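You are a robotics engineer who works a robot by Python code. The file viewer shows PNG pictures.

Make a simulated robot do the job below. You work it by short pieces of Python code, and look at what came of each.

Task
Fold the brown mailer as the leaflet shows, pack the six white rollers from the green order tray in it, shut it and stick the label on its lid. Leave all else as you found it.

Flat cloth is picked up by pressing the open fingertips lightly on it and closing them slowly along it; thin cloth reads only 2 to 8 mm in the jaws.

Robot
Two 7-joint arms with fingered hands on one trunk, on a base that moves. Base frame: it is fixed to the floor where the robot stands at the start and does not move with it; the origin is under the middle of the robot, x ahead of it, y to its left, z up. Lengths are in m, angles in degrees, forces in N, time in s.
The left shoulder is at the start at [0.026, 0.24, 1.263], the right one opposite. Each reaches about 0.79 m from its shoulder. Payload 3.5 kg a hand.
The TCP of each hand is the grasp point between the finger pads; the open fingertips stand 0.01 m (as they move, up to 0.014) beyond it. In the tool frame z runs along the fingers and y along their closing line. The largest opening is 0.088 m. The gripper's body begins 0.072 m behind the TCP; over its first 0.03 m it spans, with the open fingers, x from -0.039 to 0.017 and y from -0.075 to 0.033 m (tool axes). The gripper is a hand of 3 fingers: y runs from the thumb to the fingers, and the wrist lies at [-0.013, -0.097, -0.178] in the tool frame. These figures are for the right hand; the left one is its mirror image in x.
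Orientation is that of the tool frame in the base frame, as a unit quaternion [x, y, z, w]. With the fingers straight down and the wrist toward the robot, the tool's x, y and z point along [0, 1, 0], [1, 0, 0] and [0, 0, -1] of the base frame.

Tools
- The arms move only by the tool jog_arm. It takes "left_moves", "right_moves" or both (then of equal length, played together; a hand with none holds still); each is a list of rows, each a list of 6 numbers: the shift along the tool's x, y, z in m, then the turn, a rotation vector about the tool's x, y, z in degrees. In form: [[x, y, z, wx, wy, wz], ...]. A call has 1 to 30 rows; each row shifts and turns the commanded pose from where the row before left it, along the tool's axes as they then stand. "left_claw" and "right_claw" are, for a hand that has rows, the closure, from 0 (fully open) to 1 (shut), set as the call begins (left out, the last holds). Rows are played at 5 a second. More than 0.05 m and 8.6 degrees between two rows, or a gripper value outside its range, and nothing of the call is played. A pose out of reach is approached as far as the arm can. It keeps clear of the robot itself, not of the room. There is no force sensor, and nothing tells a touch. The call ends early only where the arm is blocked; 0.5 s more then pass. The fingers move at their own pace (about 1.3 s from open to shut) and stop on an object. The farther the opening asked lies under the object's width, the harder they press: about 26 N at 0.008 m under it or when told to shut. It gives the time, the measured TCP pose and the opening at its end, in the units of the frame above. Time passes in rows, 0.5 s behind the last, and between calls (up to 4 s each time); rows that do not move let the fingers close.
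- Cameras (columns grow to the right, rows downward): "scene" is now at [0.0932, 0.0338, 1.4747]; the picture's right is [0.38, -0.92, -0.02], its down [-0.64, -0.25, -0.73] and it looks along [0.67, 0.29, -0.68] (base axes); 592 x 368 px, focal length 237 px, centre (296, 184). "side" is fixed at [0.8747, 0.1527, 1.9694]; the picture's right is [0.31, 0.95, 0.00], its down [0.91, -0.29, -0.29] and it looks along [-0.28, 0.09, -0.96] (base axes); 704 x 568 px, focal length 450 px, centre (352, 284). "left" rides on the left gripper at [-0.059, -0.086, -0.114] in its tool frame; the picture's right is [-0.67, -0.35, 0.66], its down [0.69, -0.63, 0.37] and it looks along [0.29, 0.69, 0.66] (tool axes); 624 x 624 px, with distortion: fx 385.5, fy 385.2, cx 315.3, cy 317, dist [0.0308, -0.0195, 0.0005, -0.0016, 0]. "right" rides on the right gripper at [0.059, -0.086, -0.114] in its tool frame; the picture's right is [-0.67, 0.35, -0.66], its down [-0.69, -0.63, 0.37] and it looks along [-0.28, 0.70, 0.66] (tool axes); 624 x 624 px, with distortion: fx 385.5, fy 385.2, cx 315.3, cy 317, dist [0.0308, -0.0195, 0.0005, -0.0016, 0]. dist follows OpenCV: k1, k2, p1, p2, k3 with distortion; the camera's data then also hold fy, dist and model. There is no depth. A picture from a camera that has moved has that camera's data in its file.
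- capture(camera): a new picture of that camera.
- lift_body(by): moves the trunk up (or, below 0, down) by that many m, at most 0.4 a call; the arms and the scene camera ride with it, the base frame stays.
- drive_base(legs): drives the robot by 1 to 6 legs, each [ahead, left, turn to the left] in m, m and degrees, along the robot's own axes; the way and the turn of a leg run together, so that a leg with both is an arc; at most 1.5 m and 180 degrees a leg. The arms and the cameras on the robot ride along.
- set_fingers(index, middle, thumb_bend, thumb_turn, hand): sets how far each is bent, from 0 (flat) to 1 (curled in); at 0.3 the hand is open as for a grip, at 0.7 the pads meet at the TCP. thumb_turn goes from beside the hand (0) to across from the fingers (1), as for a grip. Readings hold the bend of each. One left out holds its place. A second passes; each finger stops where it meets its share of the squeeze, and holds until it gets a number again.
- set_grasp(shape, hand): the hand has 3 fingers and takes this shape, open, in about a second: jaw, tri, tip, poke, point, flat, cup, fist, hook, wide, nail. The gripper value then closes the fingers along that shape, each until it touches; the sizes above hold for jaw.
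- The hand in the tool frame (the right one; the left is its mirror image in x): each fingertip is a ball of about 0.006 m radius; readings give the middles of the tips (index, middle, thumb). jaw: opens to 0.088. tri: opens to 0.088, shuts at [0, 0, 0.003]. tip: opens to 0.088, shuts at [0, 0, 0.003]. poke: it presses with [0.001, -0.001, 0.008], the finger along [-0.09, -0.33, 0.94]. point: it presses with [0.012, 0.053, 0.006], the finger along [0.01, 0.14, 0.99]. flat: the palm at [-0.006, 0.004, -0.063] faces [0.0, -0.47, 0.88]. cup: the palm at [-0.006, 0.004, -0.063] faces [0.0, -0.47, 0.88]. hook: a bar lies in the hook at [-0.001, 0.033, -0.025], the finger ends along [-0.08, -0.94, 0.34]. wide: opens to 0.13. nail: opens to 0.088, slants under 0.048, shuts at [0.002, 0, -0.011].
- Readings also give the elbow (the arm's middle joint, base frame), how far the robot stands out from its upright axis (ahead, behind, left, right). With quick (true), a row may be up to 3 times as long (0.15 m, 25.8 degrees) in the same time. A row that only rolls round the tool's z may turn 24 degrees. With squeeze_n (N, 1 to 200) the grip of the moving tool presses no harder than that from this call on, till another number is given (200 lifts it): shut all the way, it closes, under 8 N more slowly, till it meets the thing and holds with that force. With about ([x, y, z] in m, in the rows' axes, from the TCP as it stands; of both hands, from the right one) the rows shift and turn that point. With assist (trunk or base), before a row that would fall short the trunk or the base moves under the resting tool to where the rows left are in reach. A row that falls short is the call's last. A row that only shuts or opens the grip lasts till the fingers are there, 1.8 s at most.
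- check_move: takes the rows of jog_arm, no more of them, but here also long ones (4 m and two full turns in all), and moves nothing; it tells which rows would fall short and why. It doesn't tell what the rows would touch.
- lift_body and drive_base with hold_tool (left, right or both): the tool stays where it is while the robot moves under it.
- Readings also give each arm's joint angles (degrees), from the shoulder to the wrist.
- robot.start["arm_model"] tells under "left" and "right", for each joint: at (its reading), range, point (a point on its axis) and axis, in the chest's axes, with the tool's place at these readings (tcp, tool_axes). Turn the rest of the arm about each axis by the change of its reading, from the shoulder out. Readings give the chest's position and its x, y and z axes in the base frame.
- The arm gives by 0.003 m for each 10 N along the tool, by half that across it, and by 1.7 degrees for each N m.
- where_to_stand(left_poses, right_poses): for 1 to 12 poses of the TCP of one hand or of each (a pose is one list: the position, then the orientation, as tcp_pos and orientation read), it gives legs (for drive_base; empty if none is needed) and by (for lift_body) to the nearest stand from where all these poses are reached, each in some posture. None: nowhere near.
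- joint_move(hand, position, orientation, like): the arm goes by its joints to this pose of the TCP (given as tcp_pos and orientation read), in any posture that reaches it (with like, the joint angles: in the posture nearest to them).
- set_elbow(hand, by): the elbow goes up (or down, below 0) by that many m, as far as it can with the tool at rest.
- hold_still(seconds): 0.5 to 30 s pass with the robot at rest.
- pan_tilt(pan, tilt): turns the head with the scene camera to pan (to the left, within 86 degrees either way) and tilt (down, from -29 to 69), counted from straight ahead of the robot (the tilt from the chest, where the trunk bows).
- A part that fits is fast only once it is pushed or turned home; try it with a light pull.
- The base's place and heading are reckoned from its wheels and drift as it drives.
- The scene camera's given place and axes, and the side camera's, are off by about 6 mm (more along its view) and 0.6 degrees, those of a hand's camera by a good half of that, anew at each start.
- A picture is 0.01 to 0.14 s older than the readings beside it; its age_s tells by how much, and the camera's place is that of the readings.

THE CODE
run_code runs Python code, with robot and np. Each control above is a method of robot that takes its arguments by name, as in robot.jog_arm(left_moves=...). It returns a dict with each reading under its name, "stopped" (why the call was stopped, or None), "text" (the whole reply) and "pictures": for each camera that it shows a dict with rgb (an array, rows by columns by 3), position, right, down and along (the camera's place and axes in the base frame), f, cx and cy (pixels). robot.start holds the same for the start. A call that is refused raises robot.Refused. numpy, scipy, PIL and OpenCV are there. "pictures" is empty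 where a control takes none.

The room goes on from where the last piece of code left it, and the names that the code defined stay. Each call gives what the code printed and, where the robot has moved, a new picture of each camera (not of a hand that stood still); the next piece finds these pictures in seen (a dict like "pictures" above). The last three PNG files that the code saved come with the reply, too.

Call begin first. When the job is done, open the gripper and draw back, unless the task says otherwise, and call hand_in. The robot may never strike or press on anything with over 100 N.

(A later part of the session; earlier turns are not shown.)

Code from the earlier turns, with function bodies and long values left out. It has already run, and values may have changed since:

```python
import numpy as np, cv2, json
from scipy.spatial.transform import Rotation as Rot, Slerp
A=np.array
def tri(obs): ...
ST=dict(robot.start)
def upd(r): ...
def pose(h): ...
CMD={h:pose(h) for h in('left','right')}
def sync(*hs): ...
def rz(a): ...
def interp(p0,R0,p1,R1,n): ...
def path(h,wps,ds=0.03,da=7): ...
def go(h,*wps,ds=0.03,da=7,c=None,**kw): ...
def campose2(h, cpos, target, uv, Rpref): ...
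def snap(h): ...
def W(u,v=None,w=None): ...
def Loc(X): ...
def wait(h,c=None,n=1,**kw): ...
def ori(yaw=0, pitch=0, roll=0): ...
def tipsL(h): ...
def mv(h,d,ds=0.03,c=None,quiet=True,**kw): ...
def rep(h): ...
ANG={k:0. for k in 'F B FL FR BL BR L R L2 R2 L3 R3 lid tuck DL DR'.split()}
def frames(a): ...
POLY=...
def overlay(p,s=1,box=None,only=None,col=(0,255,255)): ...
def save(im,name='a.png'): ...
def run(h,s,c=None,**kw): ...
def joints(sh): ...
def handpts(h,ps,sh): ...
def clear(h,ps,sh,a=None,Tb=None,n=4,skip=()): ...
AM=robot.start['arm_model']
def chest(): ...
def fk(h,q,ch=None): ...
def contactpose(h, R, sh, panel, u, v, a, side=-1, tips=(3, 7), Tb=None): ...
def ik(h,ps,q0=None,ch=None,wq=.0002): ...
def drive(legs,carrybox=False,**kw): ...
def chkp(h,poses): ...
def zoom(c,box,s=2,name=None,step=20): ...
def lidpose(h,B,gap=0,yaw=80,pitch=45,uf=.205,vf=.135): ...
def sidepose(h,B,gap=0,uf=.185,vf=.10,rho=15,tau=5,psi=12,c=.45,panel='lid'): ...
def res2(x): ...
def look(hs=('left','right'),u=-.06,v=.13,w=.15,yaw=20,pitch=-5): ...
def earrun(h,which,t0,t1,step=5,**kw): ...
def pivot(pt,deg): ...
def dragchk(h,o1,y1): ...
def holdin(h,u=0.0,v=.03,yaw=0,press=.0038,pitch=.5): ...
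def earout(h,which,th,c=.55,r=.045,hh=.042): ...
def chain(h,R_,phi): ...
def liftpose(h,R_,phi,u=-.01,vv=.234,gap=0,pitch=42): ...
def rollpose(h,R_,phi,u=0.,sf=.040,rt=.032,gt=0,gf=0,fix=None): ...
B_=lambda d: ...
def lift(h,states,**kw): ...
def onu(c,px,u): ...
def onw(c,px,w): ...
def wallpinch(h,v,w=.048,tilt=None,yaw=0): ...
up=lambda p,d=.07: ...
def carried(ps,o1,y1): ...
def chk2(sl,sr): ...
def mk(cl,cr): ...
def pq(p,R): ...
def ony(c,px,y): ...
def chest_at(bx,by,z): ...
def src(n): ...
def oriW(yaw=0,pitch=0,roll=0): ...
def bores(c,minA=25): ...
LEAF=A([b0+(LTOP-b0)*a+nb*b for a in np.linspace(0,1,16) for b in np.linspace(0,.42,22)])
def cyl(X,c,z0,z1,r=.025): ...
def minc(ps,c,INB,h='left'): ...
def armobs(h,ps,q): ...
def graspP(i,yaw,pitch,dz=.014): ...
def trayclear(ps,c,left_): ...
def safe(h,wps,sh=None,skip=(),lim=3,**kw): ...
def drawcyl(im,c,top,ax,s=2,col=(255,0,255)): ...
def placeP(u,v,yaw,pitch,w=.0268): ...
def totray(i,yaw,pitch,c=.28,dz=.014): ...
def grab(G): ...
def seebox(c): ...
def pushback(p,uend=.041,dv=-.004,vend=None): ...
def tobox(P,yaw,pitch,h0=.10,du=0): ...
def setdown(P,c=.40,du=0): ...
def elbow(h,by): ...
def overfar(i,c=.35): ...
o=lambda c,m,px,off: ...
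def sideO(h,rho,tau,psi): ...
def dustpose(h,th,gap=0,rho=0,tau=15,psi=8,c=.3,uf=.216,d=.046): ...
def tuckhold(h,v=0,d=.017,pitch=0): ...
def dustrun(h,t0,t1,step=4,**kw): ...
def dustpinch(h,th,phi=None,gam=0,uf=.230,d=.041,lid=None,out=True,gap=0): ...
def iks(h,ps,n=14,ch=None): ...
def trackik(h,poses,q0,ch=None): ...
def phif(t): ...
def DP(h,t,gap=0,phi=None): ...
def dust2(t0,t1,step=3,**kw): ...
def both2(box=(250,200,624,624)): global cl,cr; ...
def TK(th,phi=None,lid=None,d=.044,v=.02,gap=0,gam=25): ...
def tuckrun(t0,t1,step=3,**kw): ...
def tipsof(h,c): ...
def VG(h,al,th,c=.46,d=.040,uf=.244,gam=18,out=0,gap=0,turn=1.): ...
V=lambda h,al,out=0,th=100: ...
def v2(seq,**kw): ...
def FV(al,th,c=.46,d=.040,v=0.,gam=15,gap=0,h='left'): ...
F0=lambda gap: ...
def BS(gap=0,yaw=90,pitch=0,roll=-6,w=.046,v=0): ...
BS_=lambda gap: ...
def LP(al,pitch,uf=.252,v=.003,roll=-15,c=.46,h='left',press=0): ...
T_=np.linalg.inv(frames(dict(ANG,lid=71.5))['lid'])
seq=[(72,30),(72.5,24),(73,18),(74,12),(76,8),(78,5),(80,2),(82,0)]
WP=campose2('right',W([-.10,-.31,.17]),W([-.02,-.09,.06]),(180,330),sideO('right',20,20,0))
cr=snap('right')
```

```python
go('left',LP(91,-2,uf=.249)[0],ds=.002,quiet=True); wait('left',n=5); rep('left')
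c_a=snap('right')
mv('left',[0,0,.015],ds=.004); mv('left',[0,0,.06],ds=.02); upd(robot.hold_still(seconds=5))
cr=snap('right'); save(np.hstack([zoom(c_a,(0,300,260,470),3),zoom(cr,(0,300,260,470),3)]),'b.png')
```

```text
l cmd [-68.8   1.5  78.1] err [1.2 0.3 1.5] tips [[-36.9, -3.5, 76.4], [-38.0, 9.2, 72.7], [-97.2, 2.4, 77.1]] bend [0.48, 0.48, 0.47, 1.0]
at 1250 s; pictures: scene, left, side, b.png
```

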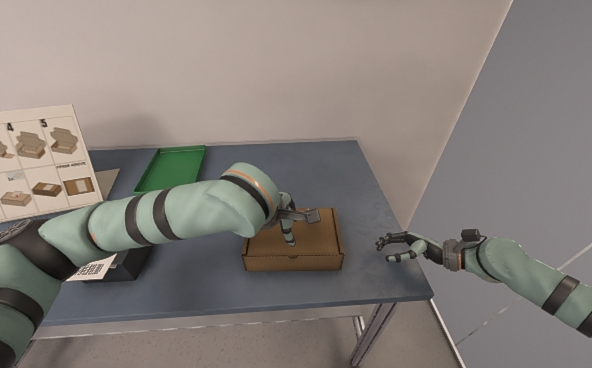

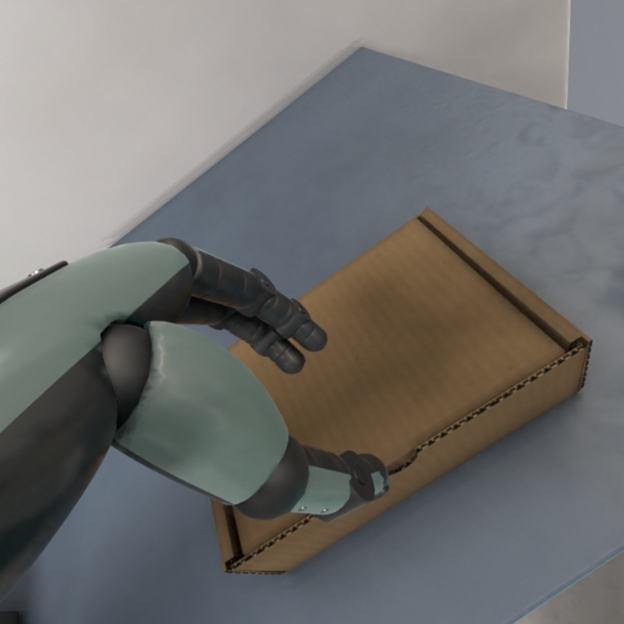

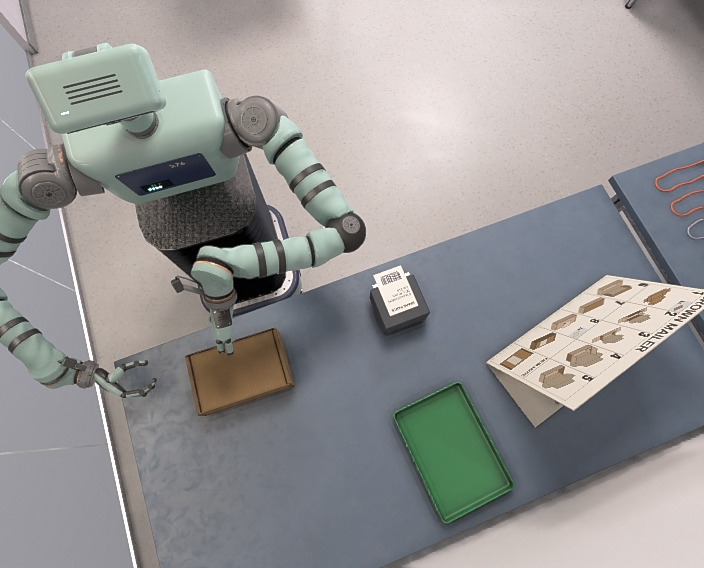

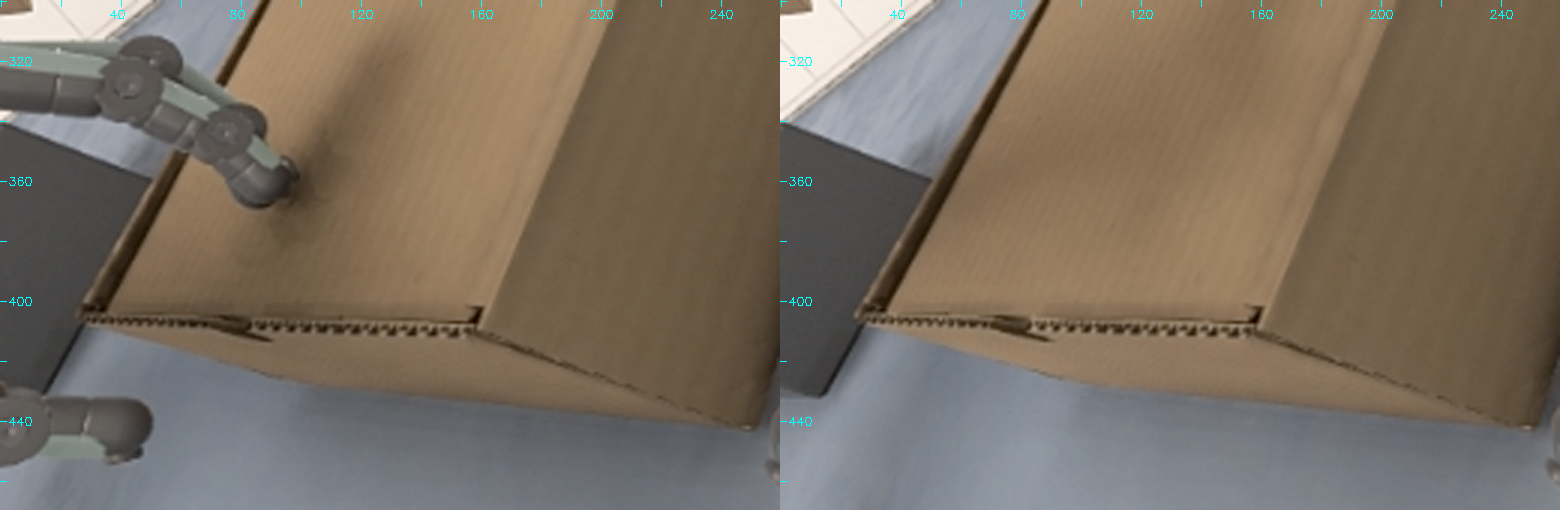

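```python
ANG['lid']=91.3
safe('right',[(W([-.08,-.24,.20]),sideO('right',20,40,-15))],.6,quiet=True)
safe('left',[(A([.62,.08,1.02]),oriW(-30,15))],.46,quiet=True)
drive([[-.09,.20,0]])
print(Loc(pose('left')[0]),Loc(pose('right')[0]),ST['left_elbow'])
upd(robot.pan_tilt(pan=15,tilt=32))
cl=snap('left'); cc=snap('scene'); save(zoom(cc,(150,120,450,330),4),'a.png')
```

```text
clear middle-table:63 at 0/6
clear middletip-lid:88 at 0/6
base [ 0.0309  0.1236 -0.5   ] None
[-0.1394  0.3614  0.2184] [-0.1722 -0.0336  0.2012] [0.2862, 0.6077, 1.0811]
at 1257 s; pictures: scene, right, left, side, a.png
```

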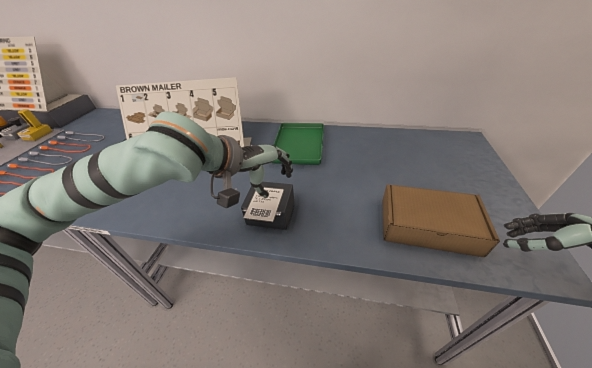

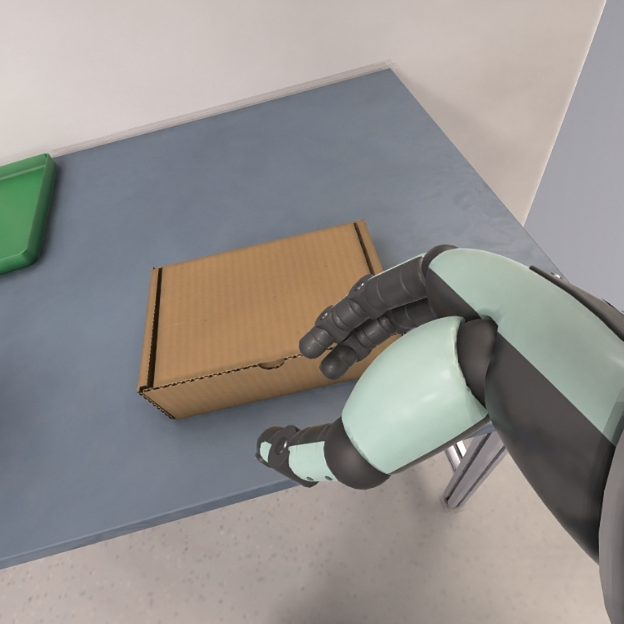

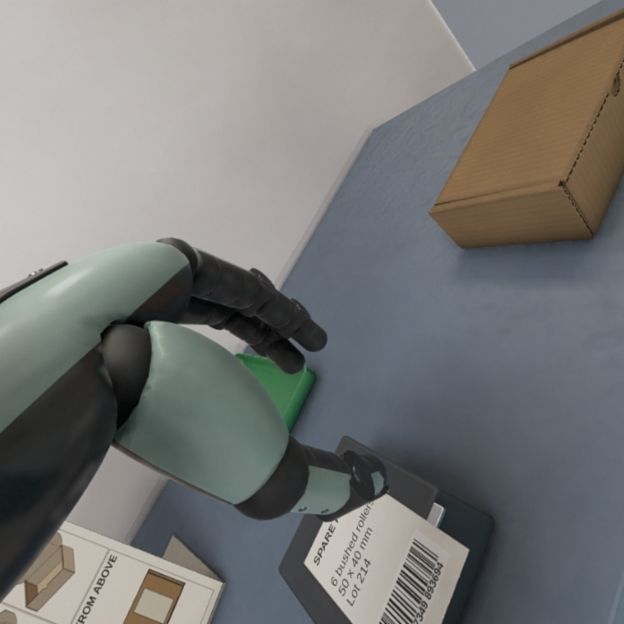

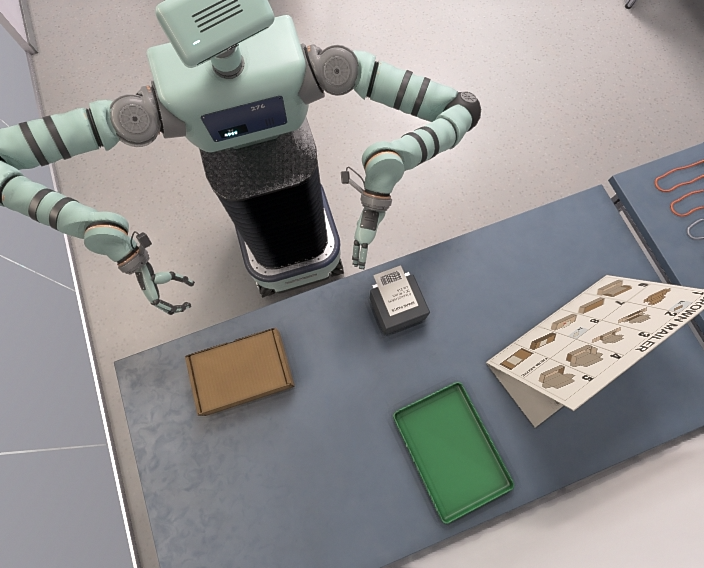

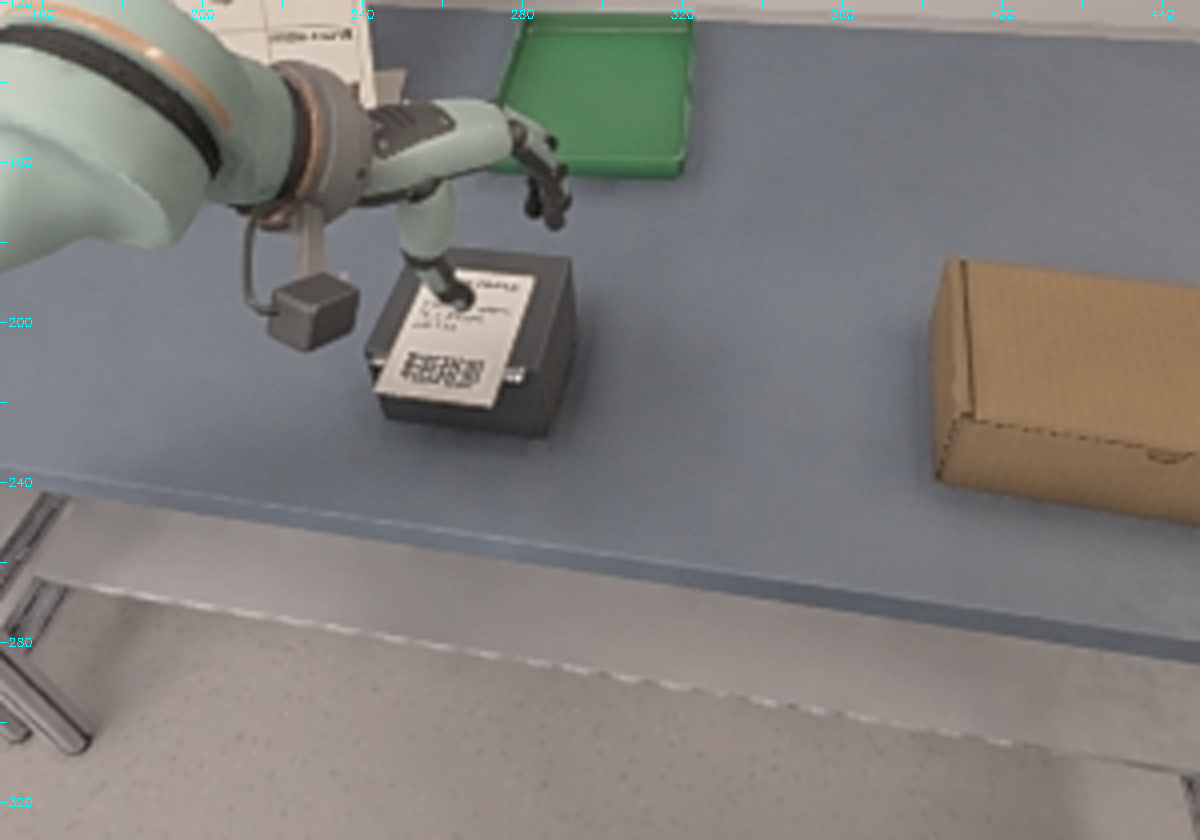

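```python
tgt=A([.57,.365,.885])
def lookat(h,cpos,tg,uv,Rp):
    ps=campose2(h,A(cpos),A(tg),uv,Rp); X,r,N=handpts(h,ps,.46); print(h,ps[0].round(3),'lowest',(X[:,2]-r).min().round(3),'leaf',(np.linalg.norm(X[:,None]-LEAF[None],axis=2).min(1)-r).min().round(3)); return ps
P1=lookat('left',[.47,.39,1.07],tgt,(470,290),oriW(0,0))
P2=lookat('left',[.56,.47,1.06],tgt,(470,270),oriW(-40,0))
P3=lookat('left',[.60,.50,1.04],[.835,.60,.87],(400,180),oriW(0,20))
PRr=lookat('right',[.50,.14,.93],[.54,.365,.88],(220,220),sideO('right',0,10,0))
for P_ in(P1,P2,P3): print(chkp('left',path('left',[P_]))[:150])
print(chkp('right',path('right',[PRr]))[:150],clear('right',PRr,.6))
```

```text
left [0.546 0.436 0.944] lowest 0.932 leaf 0.3
left [0.618 0.438 0.921] lowest 0.904 leaf 0.246
left [0.659 0.61  0.949] lowest 0.938 leaf 0.175
right [0.501 0.263 0.836] lowest 0.815 leaf 0.386
every row is in reach
every row is in reach
every row is in reach
every row is in reach middle-table:16 middletip-table:16 palm-table:28 indextip-table:29
at 1257 s; pictures: scene, side
```

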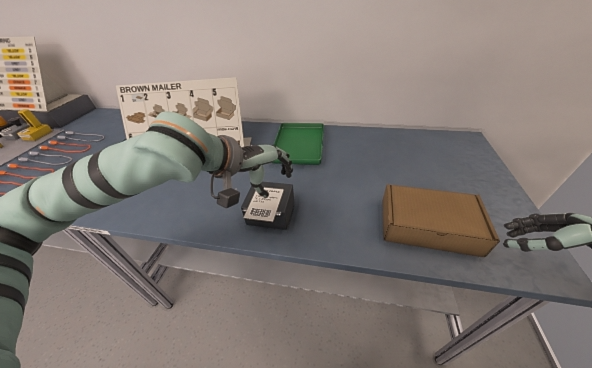

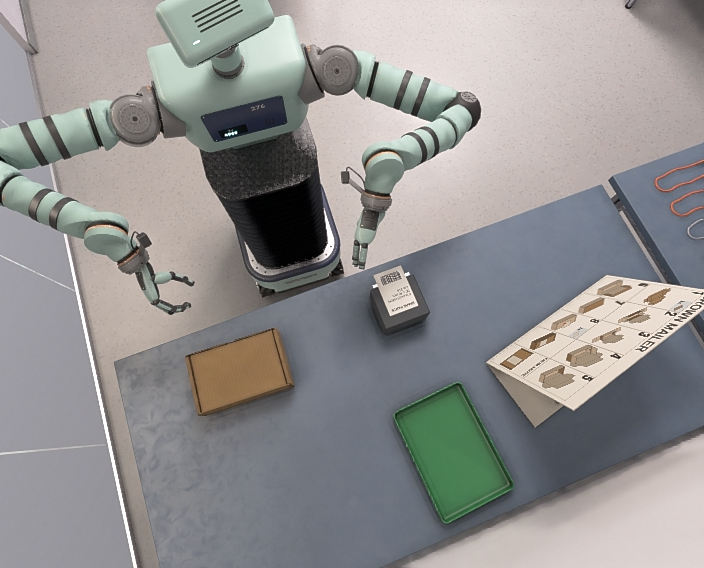

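```python
P2=lookat('left',[.56,.48,1.09],tgt,(470,270),oriW(-40,0))
PRr=lookat('right',[.47,.08,.97],[.54,.365,.88],(230,230),sideO('right',0,10,0))
safe('left',[up(P1,.03),P1],.46,quiet=True); l1=snap('left')
safe('left',[P2],.46,quiet=True); l2=snap('left')
safe('left',[up(P3,.02),P3],.46,quiet=True); l3=snap('left')
safe('right',[PRr],.6,quiet=True); r1=snap('right')
save(zoom(l1,(300,120,624,460),3),'a.png'); save(zoom(l2,(300,120,624,460),3),'b.png'); save(zoom(r1,(120,130,360,330),4),'c.png')
```

```text
left [0.617 0.452 0.949] lowest 0.932 leaf 0.255
right [0.476 0.199 0.87 ] lowest 0.848 leaf 0.456
clear middletip-table:132 at 6/7
clear middletip-table:131 at 2/7
clear middletip-table:134 at 0/13
clear middle-table:49 at 11/12
at 1268 s; pictures: scene, right, left, side, a.png, b.png, c.png
```

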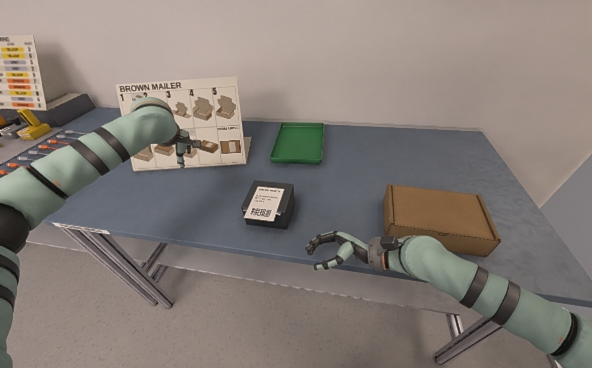

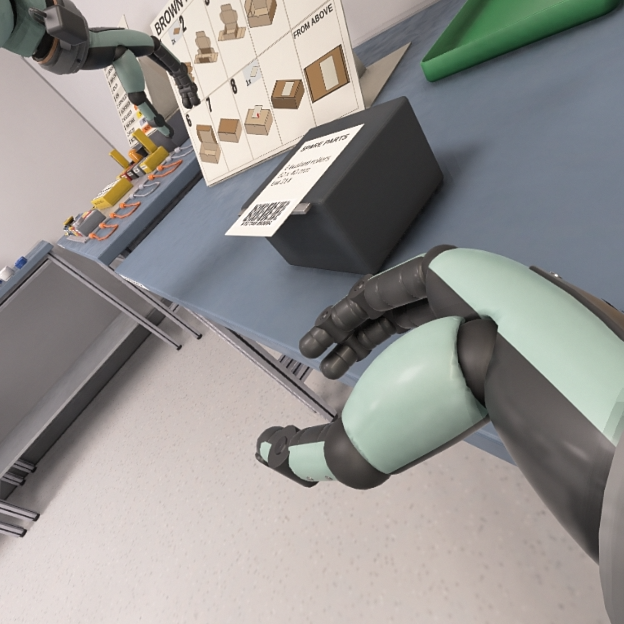

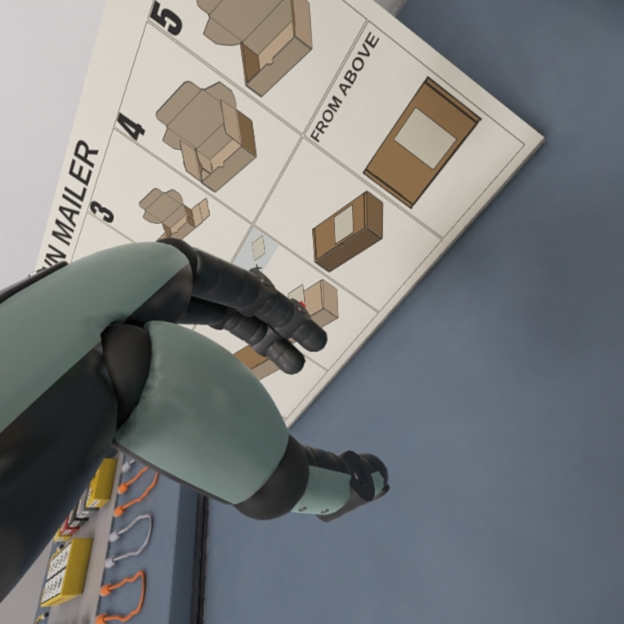

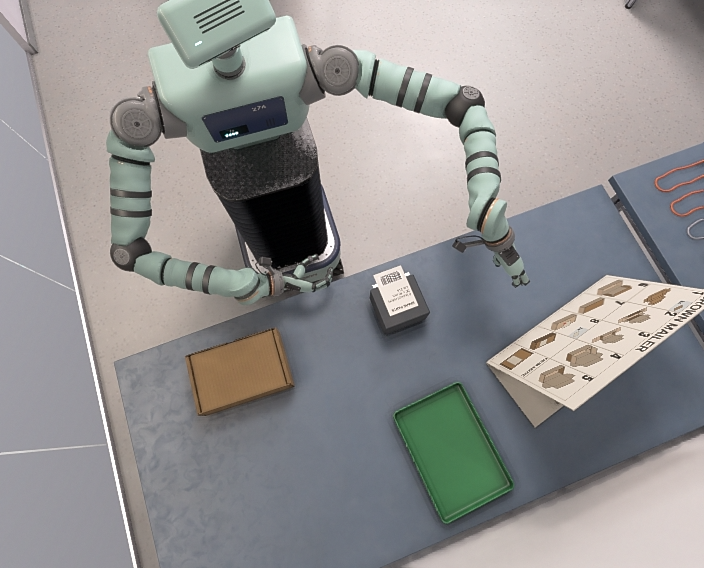

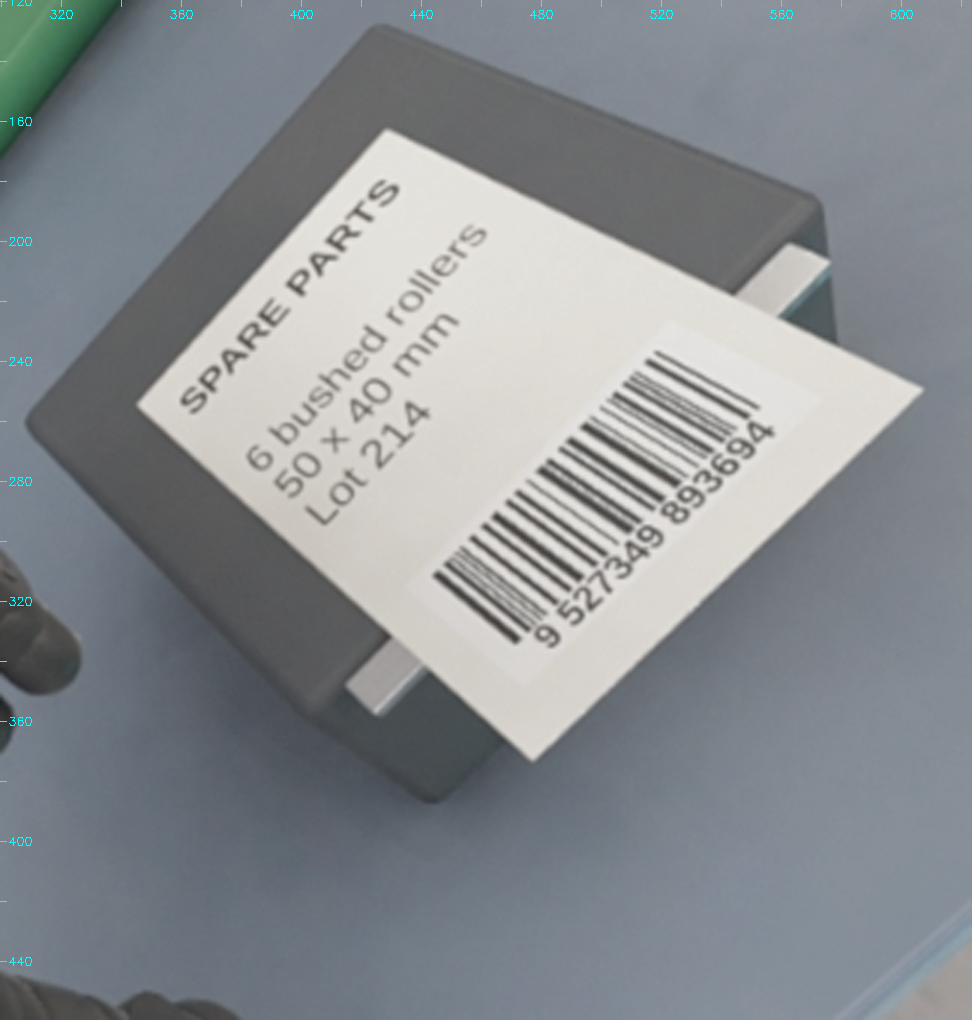

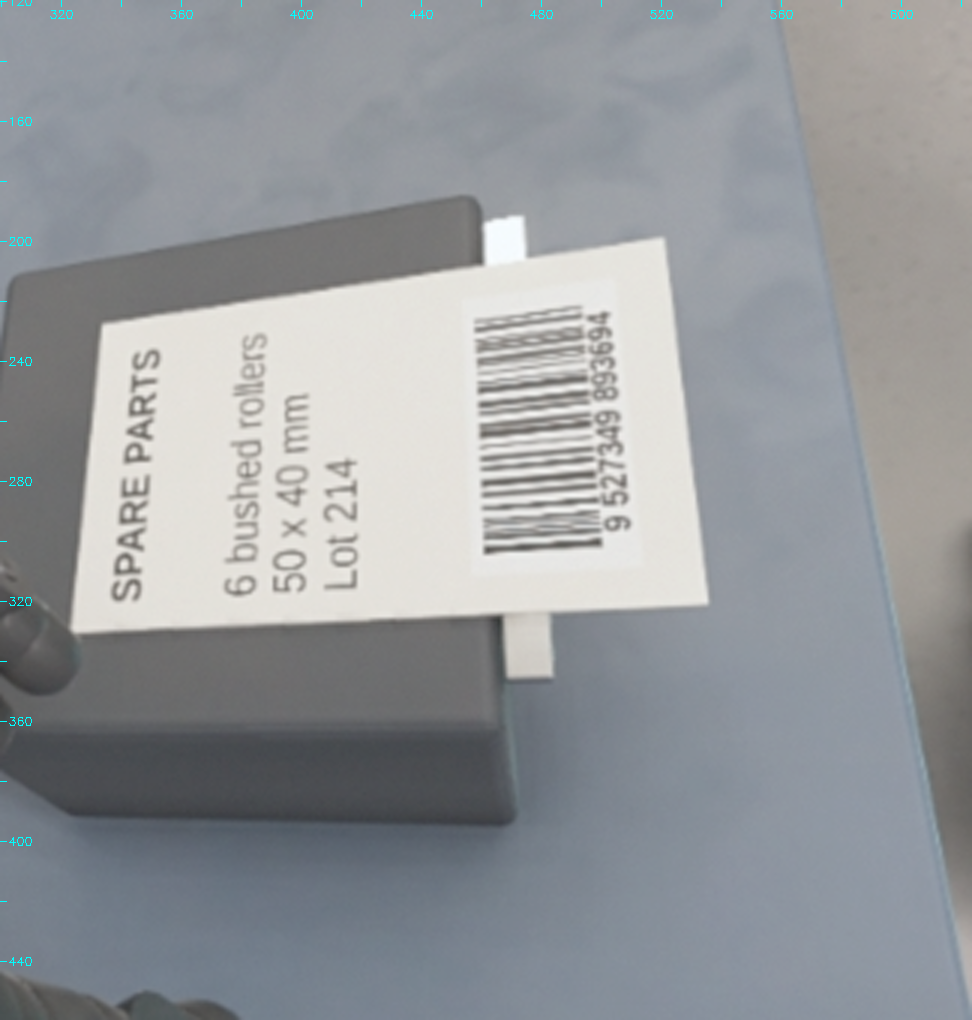

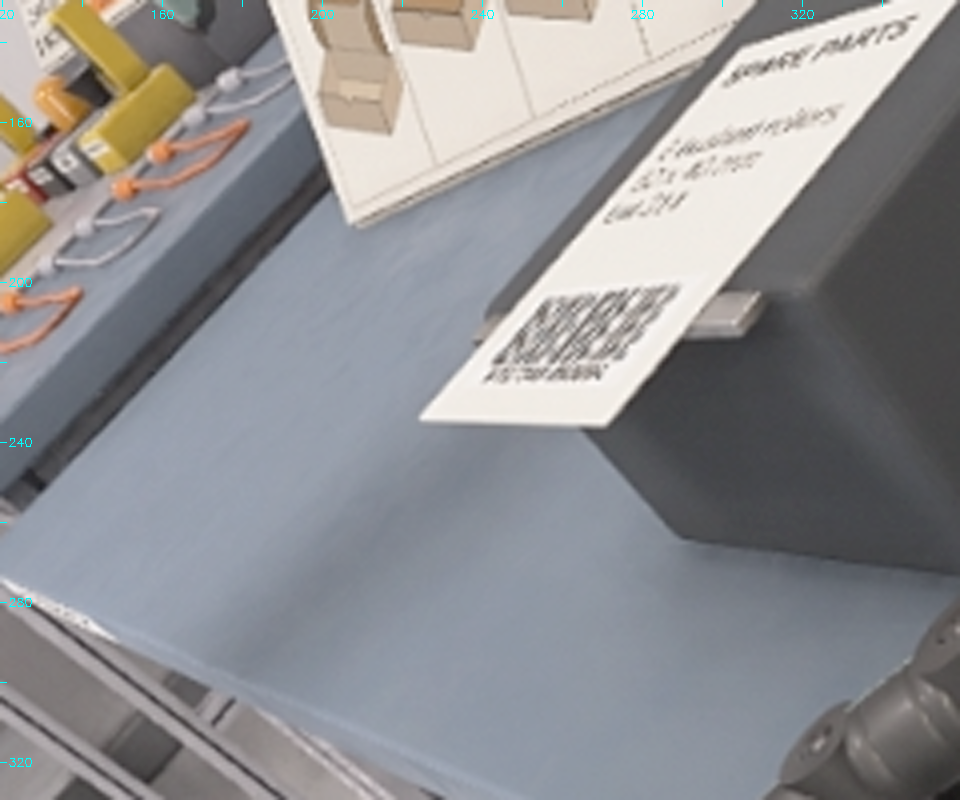

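```python
import inspect
print(pose('left'), pose('right'))
```

```text
(array([0.6581, 0.6078, 0.9476]), Rotation.from_matrix(array([[-0.3575,  0.9339,  0.0034],
                            [ 0.9093,  0.3472,  0.2293],
                            [ 0.2129,  0.085 , -0.9734]]))) (array([0.4758, 0.1992, 0.8688]), Rotation.from_matrix(array([[ 0.0603,  0.8343, -0.548 ],
                            [ 0.3029,  0.5078,  0.8065],
                            [ 0.9511, -0.2146, -0.2221]])))
at 1268 s; pictures: none, as the robot has not moved
```

```python
P={'FL':[(l1,345,254),(l2,323,330.5),(r1,305,141.5)],'FR':[(l1,428.5,162),(l2,333.5,227),(r1,364,124)],'NR':[(l1,607.5,249),(l2,521,198.5),(r1,271.5,236)],'NL':[(l1,477,373),(l2,535.5,321),(r1,224.5,234.5)]}
LC={}
for k,ob in P.items():
    X,e=tri(ob); LC[k]=X; print(k,X.round(4),e, tri(ob[:2])[0].round(4))
print(tri([(l1,576,207),(l2,474,191)]),tri([(l1,425,358),(l2,483.5,345)]))
for a,b in (('FL','FR'),('NL','NR'),('FL','NL'),('FR','NR')): print(a,b,np.linalg.norm(LC[a]-LC[b]))
save(l1['rgb'],'a.png'); save(l2['rgb'],'b.png'); save(r1['rgb'],'c.png')
```

```text
FL [0.654  0.3946 0.8764] [0.0002, 0.0006, 0.0006] [0.6538 0.3946 0.8762]
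FR [0.6579 0.3183 0.8765] [0.0003, 0.0003, 0.0002] [0.6572 0.3188 0.8773]
NR [0.5442 0.3121 0.8765] [0.0003, 0.0013, 0.0011] [0.5435 0.3126 0.877 ]
NL [0.5399 0.3881 0.8764] [0.0007, 0.0011, 0.0011] [0.5395 0.388  0.8754]
(array([0.5682, 0.3029, 0.8767]), [0.0004, 0.0004]) (array([0.5632, 0.4011, 0.8739]), [0.0003, 0.0003])
FL FR 0.07633532433240588
NL NR 0.07606435179710247
FL NL 0.11426503516880371
FR NR 0.11391645854395205
at 1268 s; pictures: a.png, b.png, c.png
```

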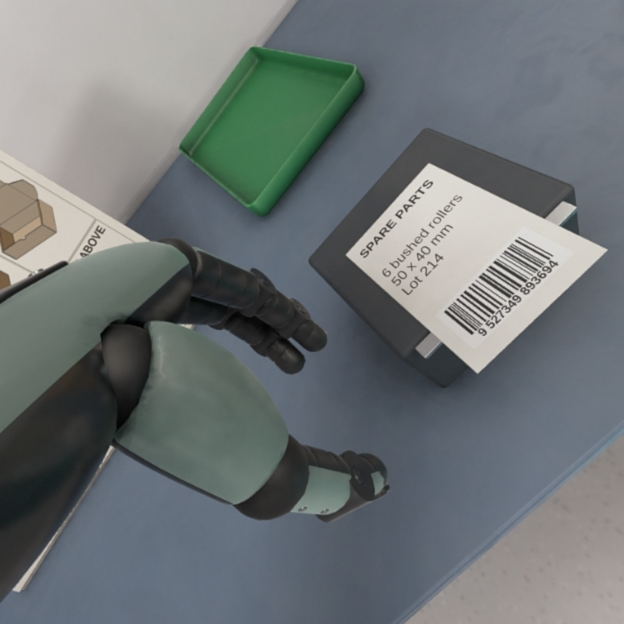

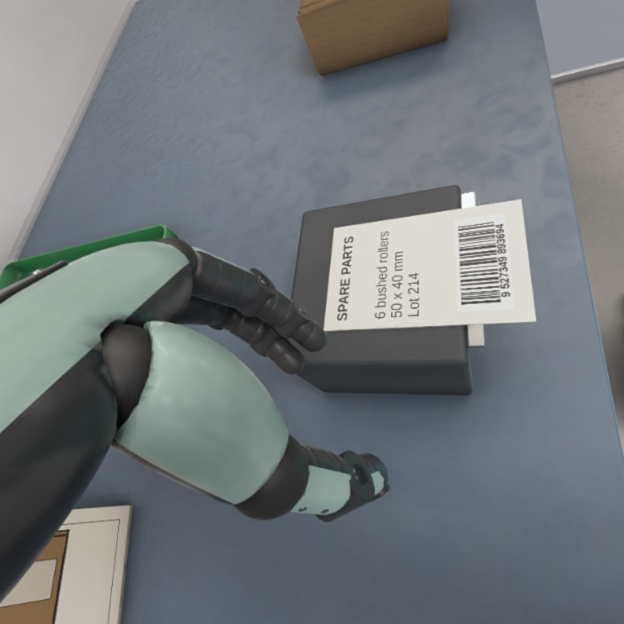

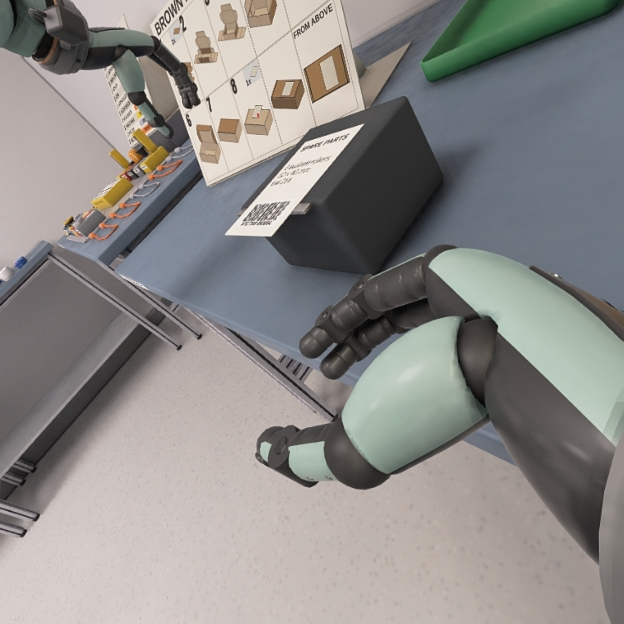

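```python
save(l3['rgb'],'a.png')
zoom(l3,(340,40,500,230),5,'b.png')
```

```text
at 1268 s; pictures: a.png, b.png
```

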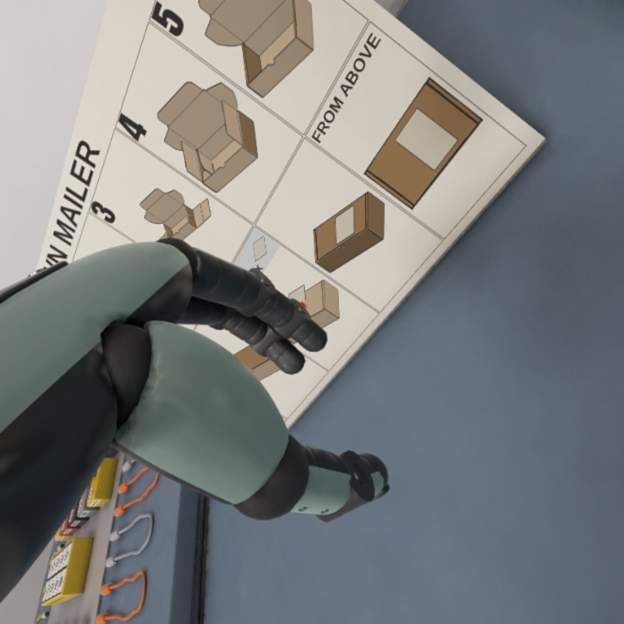

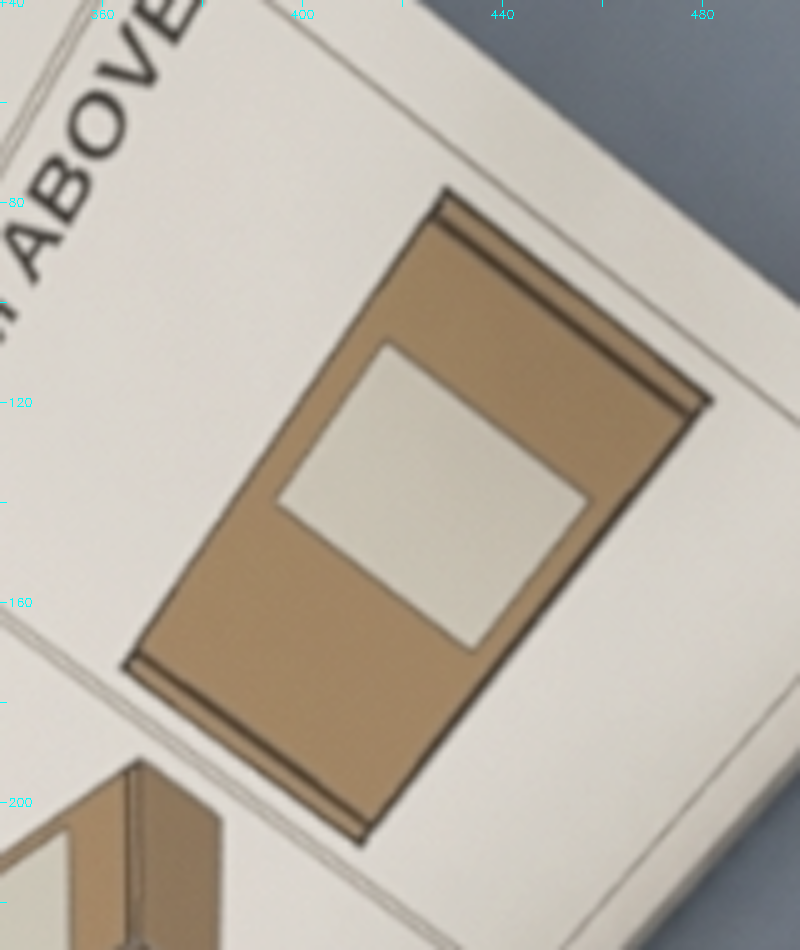

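```python
def und(c,pts):
    K=A([[c['f'],0,c['cx']],[0,c['fy'],c['cy']],[0,0,1]]); return cv2.undistortPoints(A([pts],float),K,A(c['dist']))[0] if False else cv2.undistortPoints(A(pts,float).reshape(-1,1,2),K,A(c['dist'])).reshape(-1,2)
z2p=lambda x,y:(340+x/5-.5,40+y/5-.5)
bx=[z2p(446,188),z2p(712,401),z2p(361,845),z2p(123,665)]  # far-right, near-right, near-left, far-left
lb=[z2p(386,339),z2p(591,500),z2p(472,654),z2p(275,500)]
print(POLY.keys())
Wd=.1135
H,_=cv2.findHomography(und(l3,bx),A([[.0725,-Wd],[-.0725,-Wd],[-.0725,Wd],[.0725,Wd]]))
Q=cv2.perspectiveTransform(und(l3,lb).reshape(-1,1,2),H).reshape(-1,2); print(Q.round(4),Q.mean(0).round(4))
print(cv2.perspectiveTransform(und(l3,[z2p(432,215),z2p(692,419),z2p(370,829),z2p(136,652)]).reshape(-1,1,2),H).reshape(-1,2).round(4))
for c in (0,.3,.5,.8,1): print(c, joints(c).round(4).tolist())
```

```text
dict_keys(['base', 'F', 'B', 'lid', 'tuck', 'FL', 'BL', 'DL', 'L', 'L2', 'L3', 'FR', 'BR', 'DR', 'R', 'R2', 'R3'])
[[ 0.0573 -0.0577]
 [-0.0575 -0.0579]
 [-0.0578  0.0185]
 [ 0.0573  0.018 ]] [-0.0002 -0.0198]
[[ 0.071  -0.1031]
 [-0.0705 -0.1041]
 [-0.0711  0.1052]
 [ 0.0708  0.1053]]
0 [[0.007, 0.025, -0.068], [0.006, 0.041, -0.026], [0.005, 0.048, -0.009], [0.004, 0.049, 0.002], [-0.011, 0.025, -0.068], [-0.011, 0.051, -0.034], [-0.01, 0.053, -0.011], [-0.009, 0.0495, 0.003], [0.004, -0.022, -0.08], [0.002, -0.04, -0.043], [0.001, -0.051, -0.0136], [0.0, -0.0505, 0.001]]
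0.3 [[0.007, 0.025, -0.068], [0.006, 0.0398, -0.026], [0.005, 0.0402, -0.0072], [0.004, 0.0364, 0.0032], [-0.011, 0.025, -0.068], [-0.011, 0.0468, -0.0322], [-0.01, 0.0434, -0.0086], [-0.009, 0.0369, 0.003], [0.004, -0.0238, -0.08], [0.002, -0.0376, -0.043], [0.001, -0.0432, -0.0126], [0.0, -0.0374, 0.0022]]
0.5 [[0.007, 0.025, -0.068], [0.006, 0.039, -0.026], [0.005, 0.035, -0.006], [0.004, 0.028, 0.004], [-0.011, 0.025, -0.068], [-0.011, 0.044, -0.031], [-0.01, 0.037, -0.007], [-0.009, 0.0285, 0.003], [0.004, -0.025, -0.08], [0.002, -0.036, -0.043], [0.001, -0.038, -0.012], [0.0, -0.0286, 0.003]]
0.8 [[0.007, 0.025, -0.068], [0.006, 0.027, -0.0248], [0.005, 0.0212, -0.006], [0.004, 0.0148, 0.0034], [-0.011, 0.025, -0.068], [-0.011, 0.0344, -0.0286], [-0.01, 0.0238, -0.007], [-0.009, 0.015, 0.003], [0.004, -0.025, -0.08], [0.002, -0.0312, -0.0412], [0.001, -0.0254, -0.012], [0.0, -0.0156, 0.003]]
1 [[0.007, 0.025, -0.068], [0.006, 0.019, -0.024], [0.005, 0.012, -0.006], [0.004, 0.006, 0.003], [-0.011, 0.025, -0.068], [-0.011, 0.028, -0.027], [-0.01, 0.015, -0.007], [-0.009, 0.006, 0.003], [0.004, -0.025, -0.08], [0.002, -0.028, -0.04], [0.001, -0.017, -0.012], [0.0, -0.007, 0.003]]
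at 1268 s; pictures: none, as the robot has not moved
```

```python
print(AM['left']['range']); print(ST['chest position'],ST['chest axes'],ST['robot x, y, heading'],ST['left_joint angles'],ST['right_joint angles'])
LN=(LC['NL']+LC['NR'])/2; LF=(LC['FL']+LC['FR'])/2; LY=np.degrees(np.arctan2(*(LF-LN)[[1,0]])); print(LN,LF,LY)
eL=(LF-LN)/np.linalg.norm(LF-LN)
Rg=oriW(LY,90); Pg=LN+eL*(.012-.003)
Rp=ori(0,75); Pp=W([-.057+.010,-.02,.068+.026])
c0,C0=chest(); b0=A(ST['robot x, y, heading'])
def marg(h,q): r=A(AM[h]['range']); return np.minimum(q-r[:,0],r[:,1]-q).min()
for flip in (0,180):
  for bx_ in (.03,-.05,-.12,-.2):
    for dz in (0,-.1):
        ch=(c0+A([bx_-b0[0],0,dz]),C0)
        s=iks('left',(Pg,Rg*rz(flip)),8,ch)
        if s:
            q,el=max(s,key=lambda t:marg('left',t[0])); print(flip,bx_,dz,len(s),q.round(0),el.round(2),round(marg('left',q)))
        else: print(flip,bx_,dz,'none')
```

```text
[[-66.0, 170.0], [-23.0, 147.0], [-147.0, 147.0], [2.0, 144.0], [-164.0, 164.0], [-164.0, 164.0], [-172.0, 172.0]]
[0.0581, 0.1245, 1.1159] [[0.9832, -0.0074, -0.1825], [0.0074, 1.0, -0.001], [0.1825, -0.0004, 0.9832]] [0.0309, 0.1234, -0.5] [61.1, 74.6, -41.3, 82.0, 72.0, -83.8, 65.2] [55.8, 37.5, -59.7, 94.6, 122.3, -32.3, 39.1]
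[0.5421 0.3501 0.8765] [0.656  0.3564 0.8765] 3.171674532508751
0 0.03 0 6 [ 17.  39. -43.  99.  51.  80. -74.] [0.17 0.53 0.87] 45
0 0.03 -0.1 6 [  5.   6.  -4. 117.  29.  23. -41.] [0.1  0.39 0.71] 27
0 -0.05 0 7 [ 52.  47. -81.  84.  67. 110. -81.] [0.23 0.53 0.95] 54
0 -0.05 -0.1 6 [ 71.  59. -97. 103.  77. 120. -92.] [0.26 0.55 0.95] 41
0 -0.12 0 8 [ 57.  39. -80.  64.  74. 100. -67.] [0.19 0.49 0.95] 62
0 -0.12 -0.1 6 [ 53.  48. -61.  85.  79.  83. -75.] [0.17 0.53 0.87] 59
0 -0.2 0 5 [  66.    4.   87.   11.  134.  -83. -154.] [0.14 0.36 0.94] 9
0 -0.2 -0.1 5 [ 63.  38. -64.  58.  79.  76. -59.] [0.13 0.47 0.88] 56
180 0.03 0 2 [  20.   34.  -23.  129.   30.  -97. -105.] [0.19 0.52 0.86] 15
180 0.03 -0.1 2 [ 37.  46. -23. 137. 156. 120.  13.] [0.26 0.55 0.83] 7
180 -0.05 0 3 [  35.   40.  -29.  113.   34.  -88. -102.] [0.18 0.53 0.9 ] 31
180 -0.05 -0.1 3 [  45.   43.  -24.  119.   52. -107.  -97.] [0.22 0.53 0.84] 25
180 -0.12 0 3 [ 43. -17.  28.  96. 143.  76. -36.] [0.11 0.26 0.87] 6
180 -0.12 -0.1 2 [ 96.  65. -93. 104.  55. -65. -73.] [0.21 0.54 1.07] 40
180 -0.2 0 7 [ 73.  45. -69.  72.  43. -55. -95.] [0.15 0.49 1.04] 68
180 -0.2 -0.1 4 [ 61.  -0.  20.  78. 144.  85. -25.] [0.12 0.32 0.83] 20
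at 1268 s; pictures: none, as the robot has not moved
```

```python
sync()
p,R=pose('left')
wps=[(A([.58,.58,1.0]),R),(A([.48,.50,1.02]),oriW(0,45)),(A([.47,.40,.98]),oriW(LY,85)),(Pg-eL*.075,Rg)]
s=path('left',wps); print(len(s)); print(chkp('left',s))
q=A(ST['left_joint angles'])
for i,ps in enumerate(s):
    q,e,el=ik('left',ps,q)
    if i%3==0 or i==len(s)-1: print(i,ps[0].round(3),q.round(0),round(e,4),el.round(2),armobs('left',ps,q))
```

```text
21
every row is in reach
0 [0.639 0.601 0.961] [ 60.  78. -40.  88.  74. -86.  69.] 0.0 [0.27 0.62 1.1 ] leaf 358 disp 185 arm-table:280
3 [0.58 0.58 1.  ] [ 57.  90. -37. 105.  83. -93.  79.] 0.0 [0.23 0.64 1.14] leaf 432 disp 216 arm-table:325
6 [0.537 0.546 1.009] [ 41. 112. -37. 127.  55. -56.  95.] 0.0 [0.14 0.64 1.22] leaf 499 disp 212 arm-table:314
9 [0.494 0.511 1.017] [ 10. 136. -32. 138. -11. -53. 166.] 0.0109 [0.14 0.58 1.31] leaf 531 disp 218 arm-table:302
12 [0.477 0.467 1.007] [-60. 111.  32. 138. -23. -82. 160.] 0.0171 [0.14 0.65 1.2 ] leaf 527 disp 185 arm-table:254
15 [0.472 0.417 0.987] [ -60.  120.   29.  138.  -24. -102.  166.] 0.0785 [0.19 0.63 1.21] leaf 525 disp 175 arm-table:244
18 [0.473 0.373 0.928] [ -60.  129.   27.  138.  -21. -109.  166.] 0.1514 [0.22 0.61 1.22] leaf 524 disp 168 arm-table:237
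20 [0.476 0.346 0.876] [ -60.  135.   26.  138.  -16. -112.  166.] 0.198 [0.25 0.59 1.22] leaf 524 disp 164 arm-table:232
at 1268 s; pictures: scene, side
```

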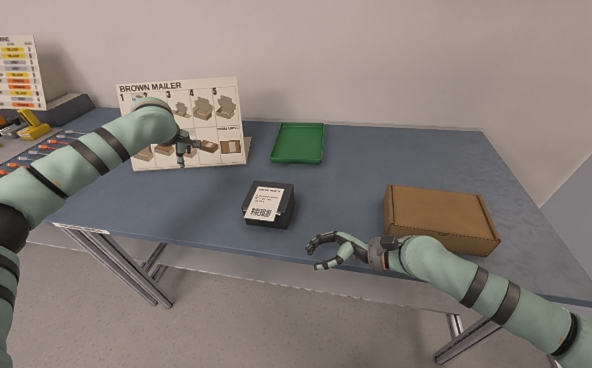

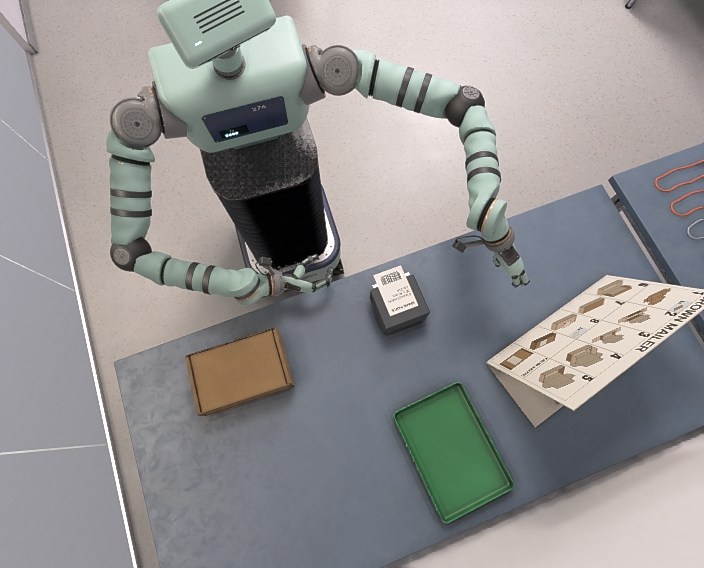

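```python
q0=A(ST['left_joint angles'])
PA=(A([.60,.58,1.0]),pose('left')[1]); qa,e,el=ik('left',PA,q0); print(qa.round(0),e)
PB=(A([.52,.45,1.02]),oriW(LY,80))
S=iks('left',PB,20)
for q,el in S: print(q.round(0),el.round(2),round(marg('left',q)))
qb,e,el=ik('left',PB,A([40,45,-50,100,60,80,-74.])); print('B',qb.round(0),e,el)
for t in np.linspace(0,1,9):
    q=qa+(qb-qa)*t; p,R,pts,ax=fk('left',q); ps=(p,Rot.from_matrix(R)); X,r,N=handpts('left',ps,.46)
    print(round(t,2),p.round(3),'wrist',pts[5].round(2),'el',pts[3].round(2),'low',(X[:,2]-r).min().round(3),armobs('left',ps,q))
```

```text
[ 60.  86. -39. 100.  82. -94.  77.] 1.519751069811061e-07
[  2.  69. -17. 133. -51. -66. 133.] [0.11 0.64 0.99] 11
[ -2.  25.   8. 132. -52. -17.  83.] [0.07 0.5  0.84] 12
[ -2.  31.   5. 132. -58. -23.  95.] [0.07 0.52 0.85] 12
[ -2.  34.   4. 132. -59. -26.  99.] [0.07 0.53 0.86] 12
[  8.  78. -27. 133. -45. -78. 141.] [0.14 0.65 1.03] 11
[  44.   92.  -72.  134.  -31. -103.  160.] [0.2  0.65 1.11] 10
[ -2.  30.   6. 132. -57. -21.  92.] [0.07 0.52 0.85] 12
[  97.   86. -136.  134.   74.  130.  -90.] [0.26 0.62 1.18] 10
[ 63.  92. -94. 135.  81. 111. -85.] [0.22 0.65 1.14] 9
B [ 19.  85. -42. 133.  88.  89. -83.] 8.16377515141714e-07 [0.1619 0.6584 1.0672]
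0.0 [0.6  0.58 1.  ] wrist [0.5  0.52 1.17] el [0.24 0.64 1.13] low 0.989 leaf 415 disp 216 arm-table:321
0.12 [0.603 0.51  0.961] wrist [0.49 0.51 1.13] el [0.24 0.64 1.12] low 0.95 leaf 407 disp 179 arm-table:289
0.25 [0.597 0.443 0.942] wrist [0.48 0.5  1.1 ] el [0.23 0.64 1.11] low 0.927 leaf 404 disp 144 arm-table:255
0.38 [0.585 0.387 0.944] wrist [0.46 0.49 1.06] el [0.22 0.65 1.1 ] low 0.923 leaf 404 disp 115 arm-table:225
0.5 [0.571 0.349 0.963] wrist [0.44 0.48 1.04] el [0.21 0.65 1.09] low 0.935 leaf 408 disp 93 arm-table:201
0.62 [0.559 0.336 0.991] wrist [0.41 0.48 1.01] el [0.2  0.65 1.08] low 0.955 leaf 419 disp 83 arm-table:184
0.75 [0.55  0.351 1.017] wrist [0.39 0.47 0.99] el [0.19 0.65 1.08] low 0.939 leaf 435 disp 86 arm-table:176
0.88 [0.539 0.392 1.03 ] wrist [0.36 0.46 0.97] el [0.17 0.66 1.07] low 0.927 leaf 457 disp 101 arm-table:178
1.0 [0.52 0.45 1.02] wrist [0.33 0.45 0.96] el [0.16 0.66 1.07] low 0.913 leaf 482 disp 125 arm-table:189
at 1268 s; pictures: none, as the robot has not moved
```

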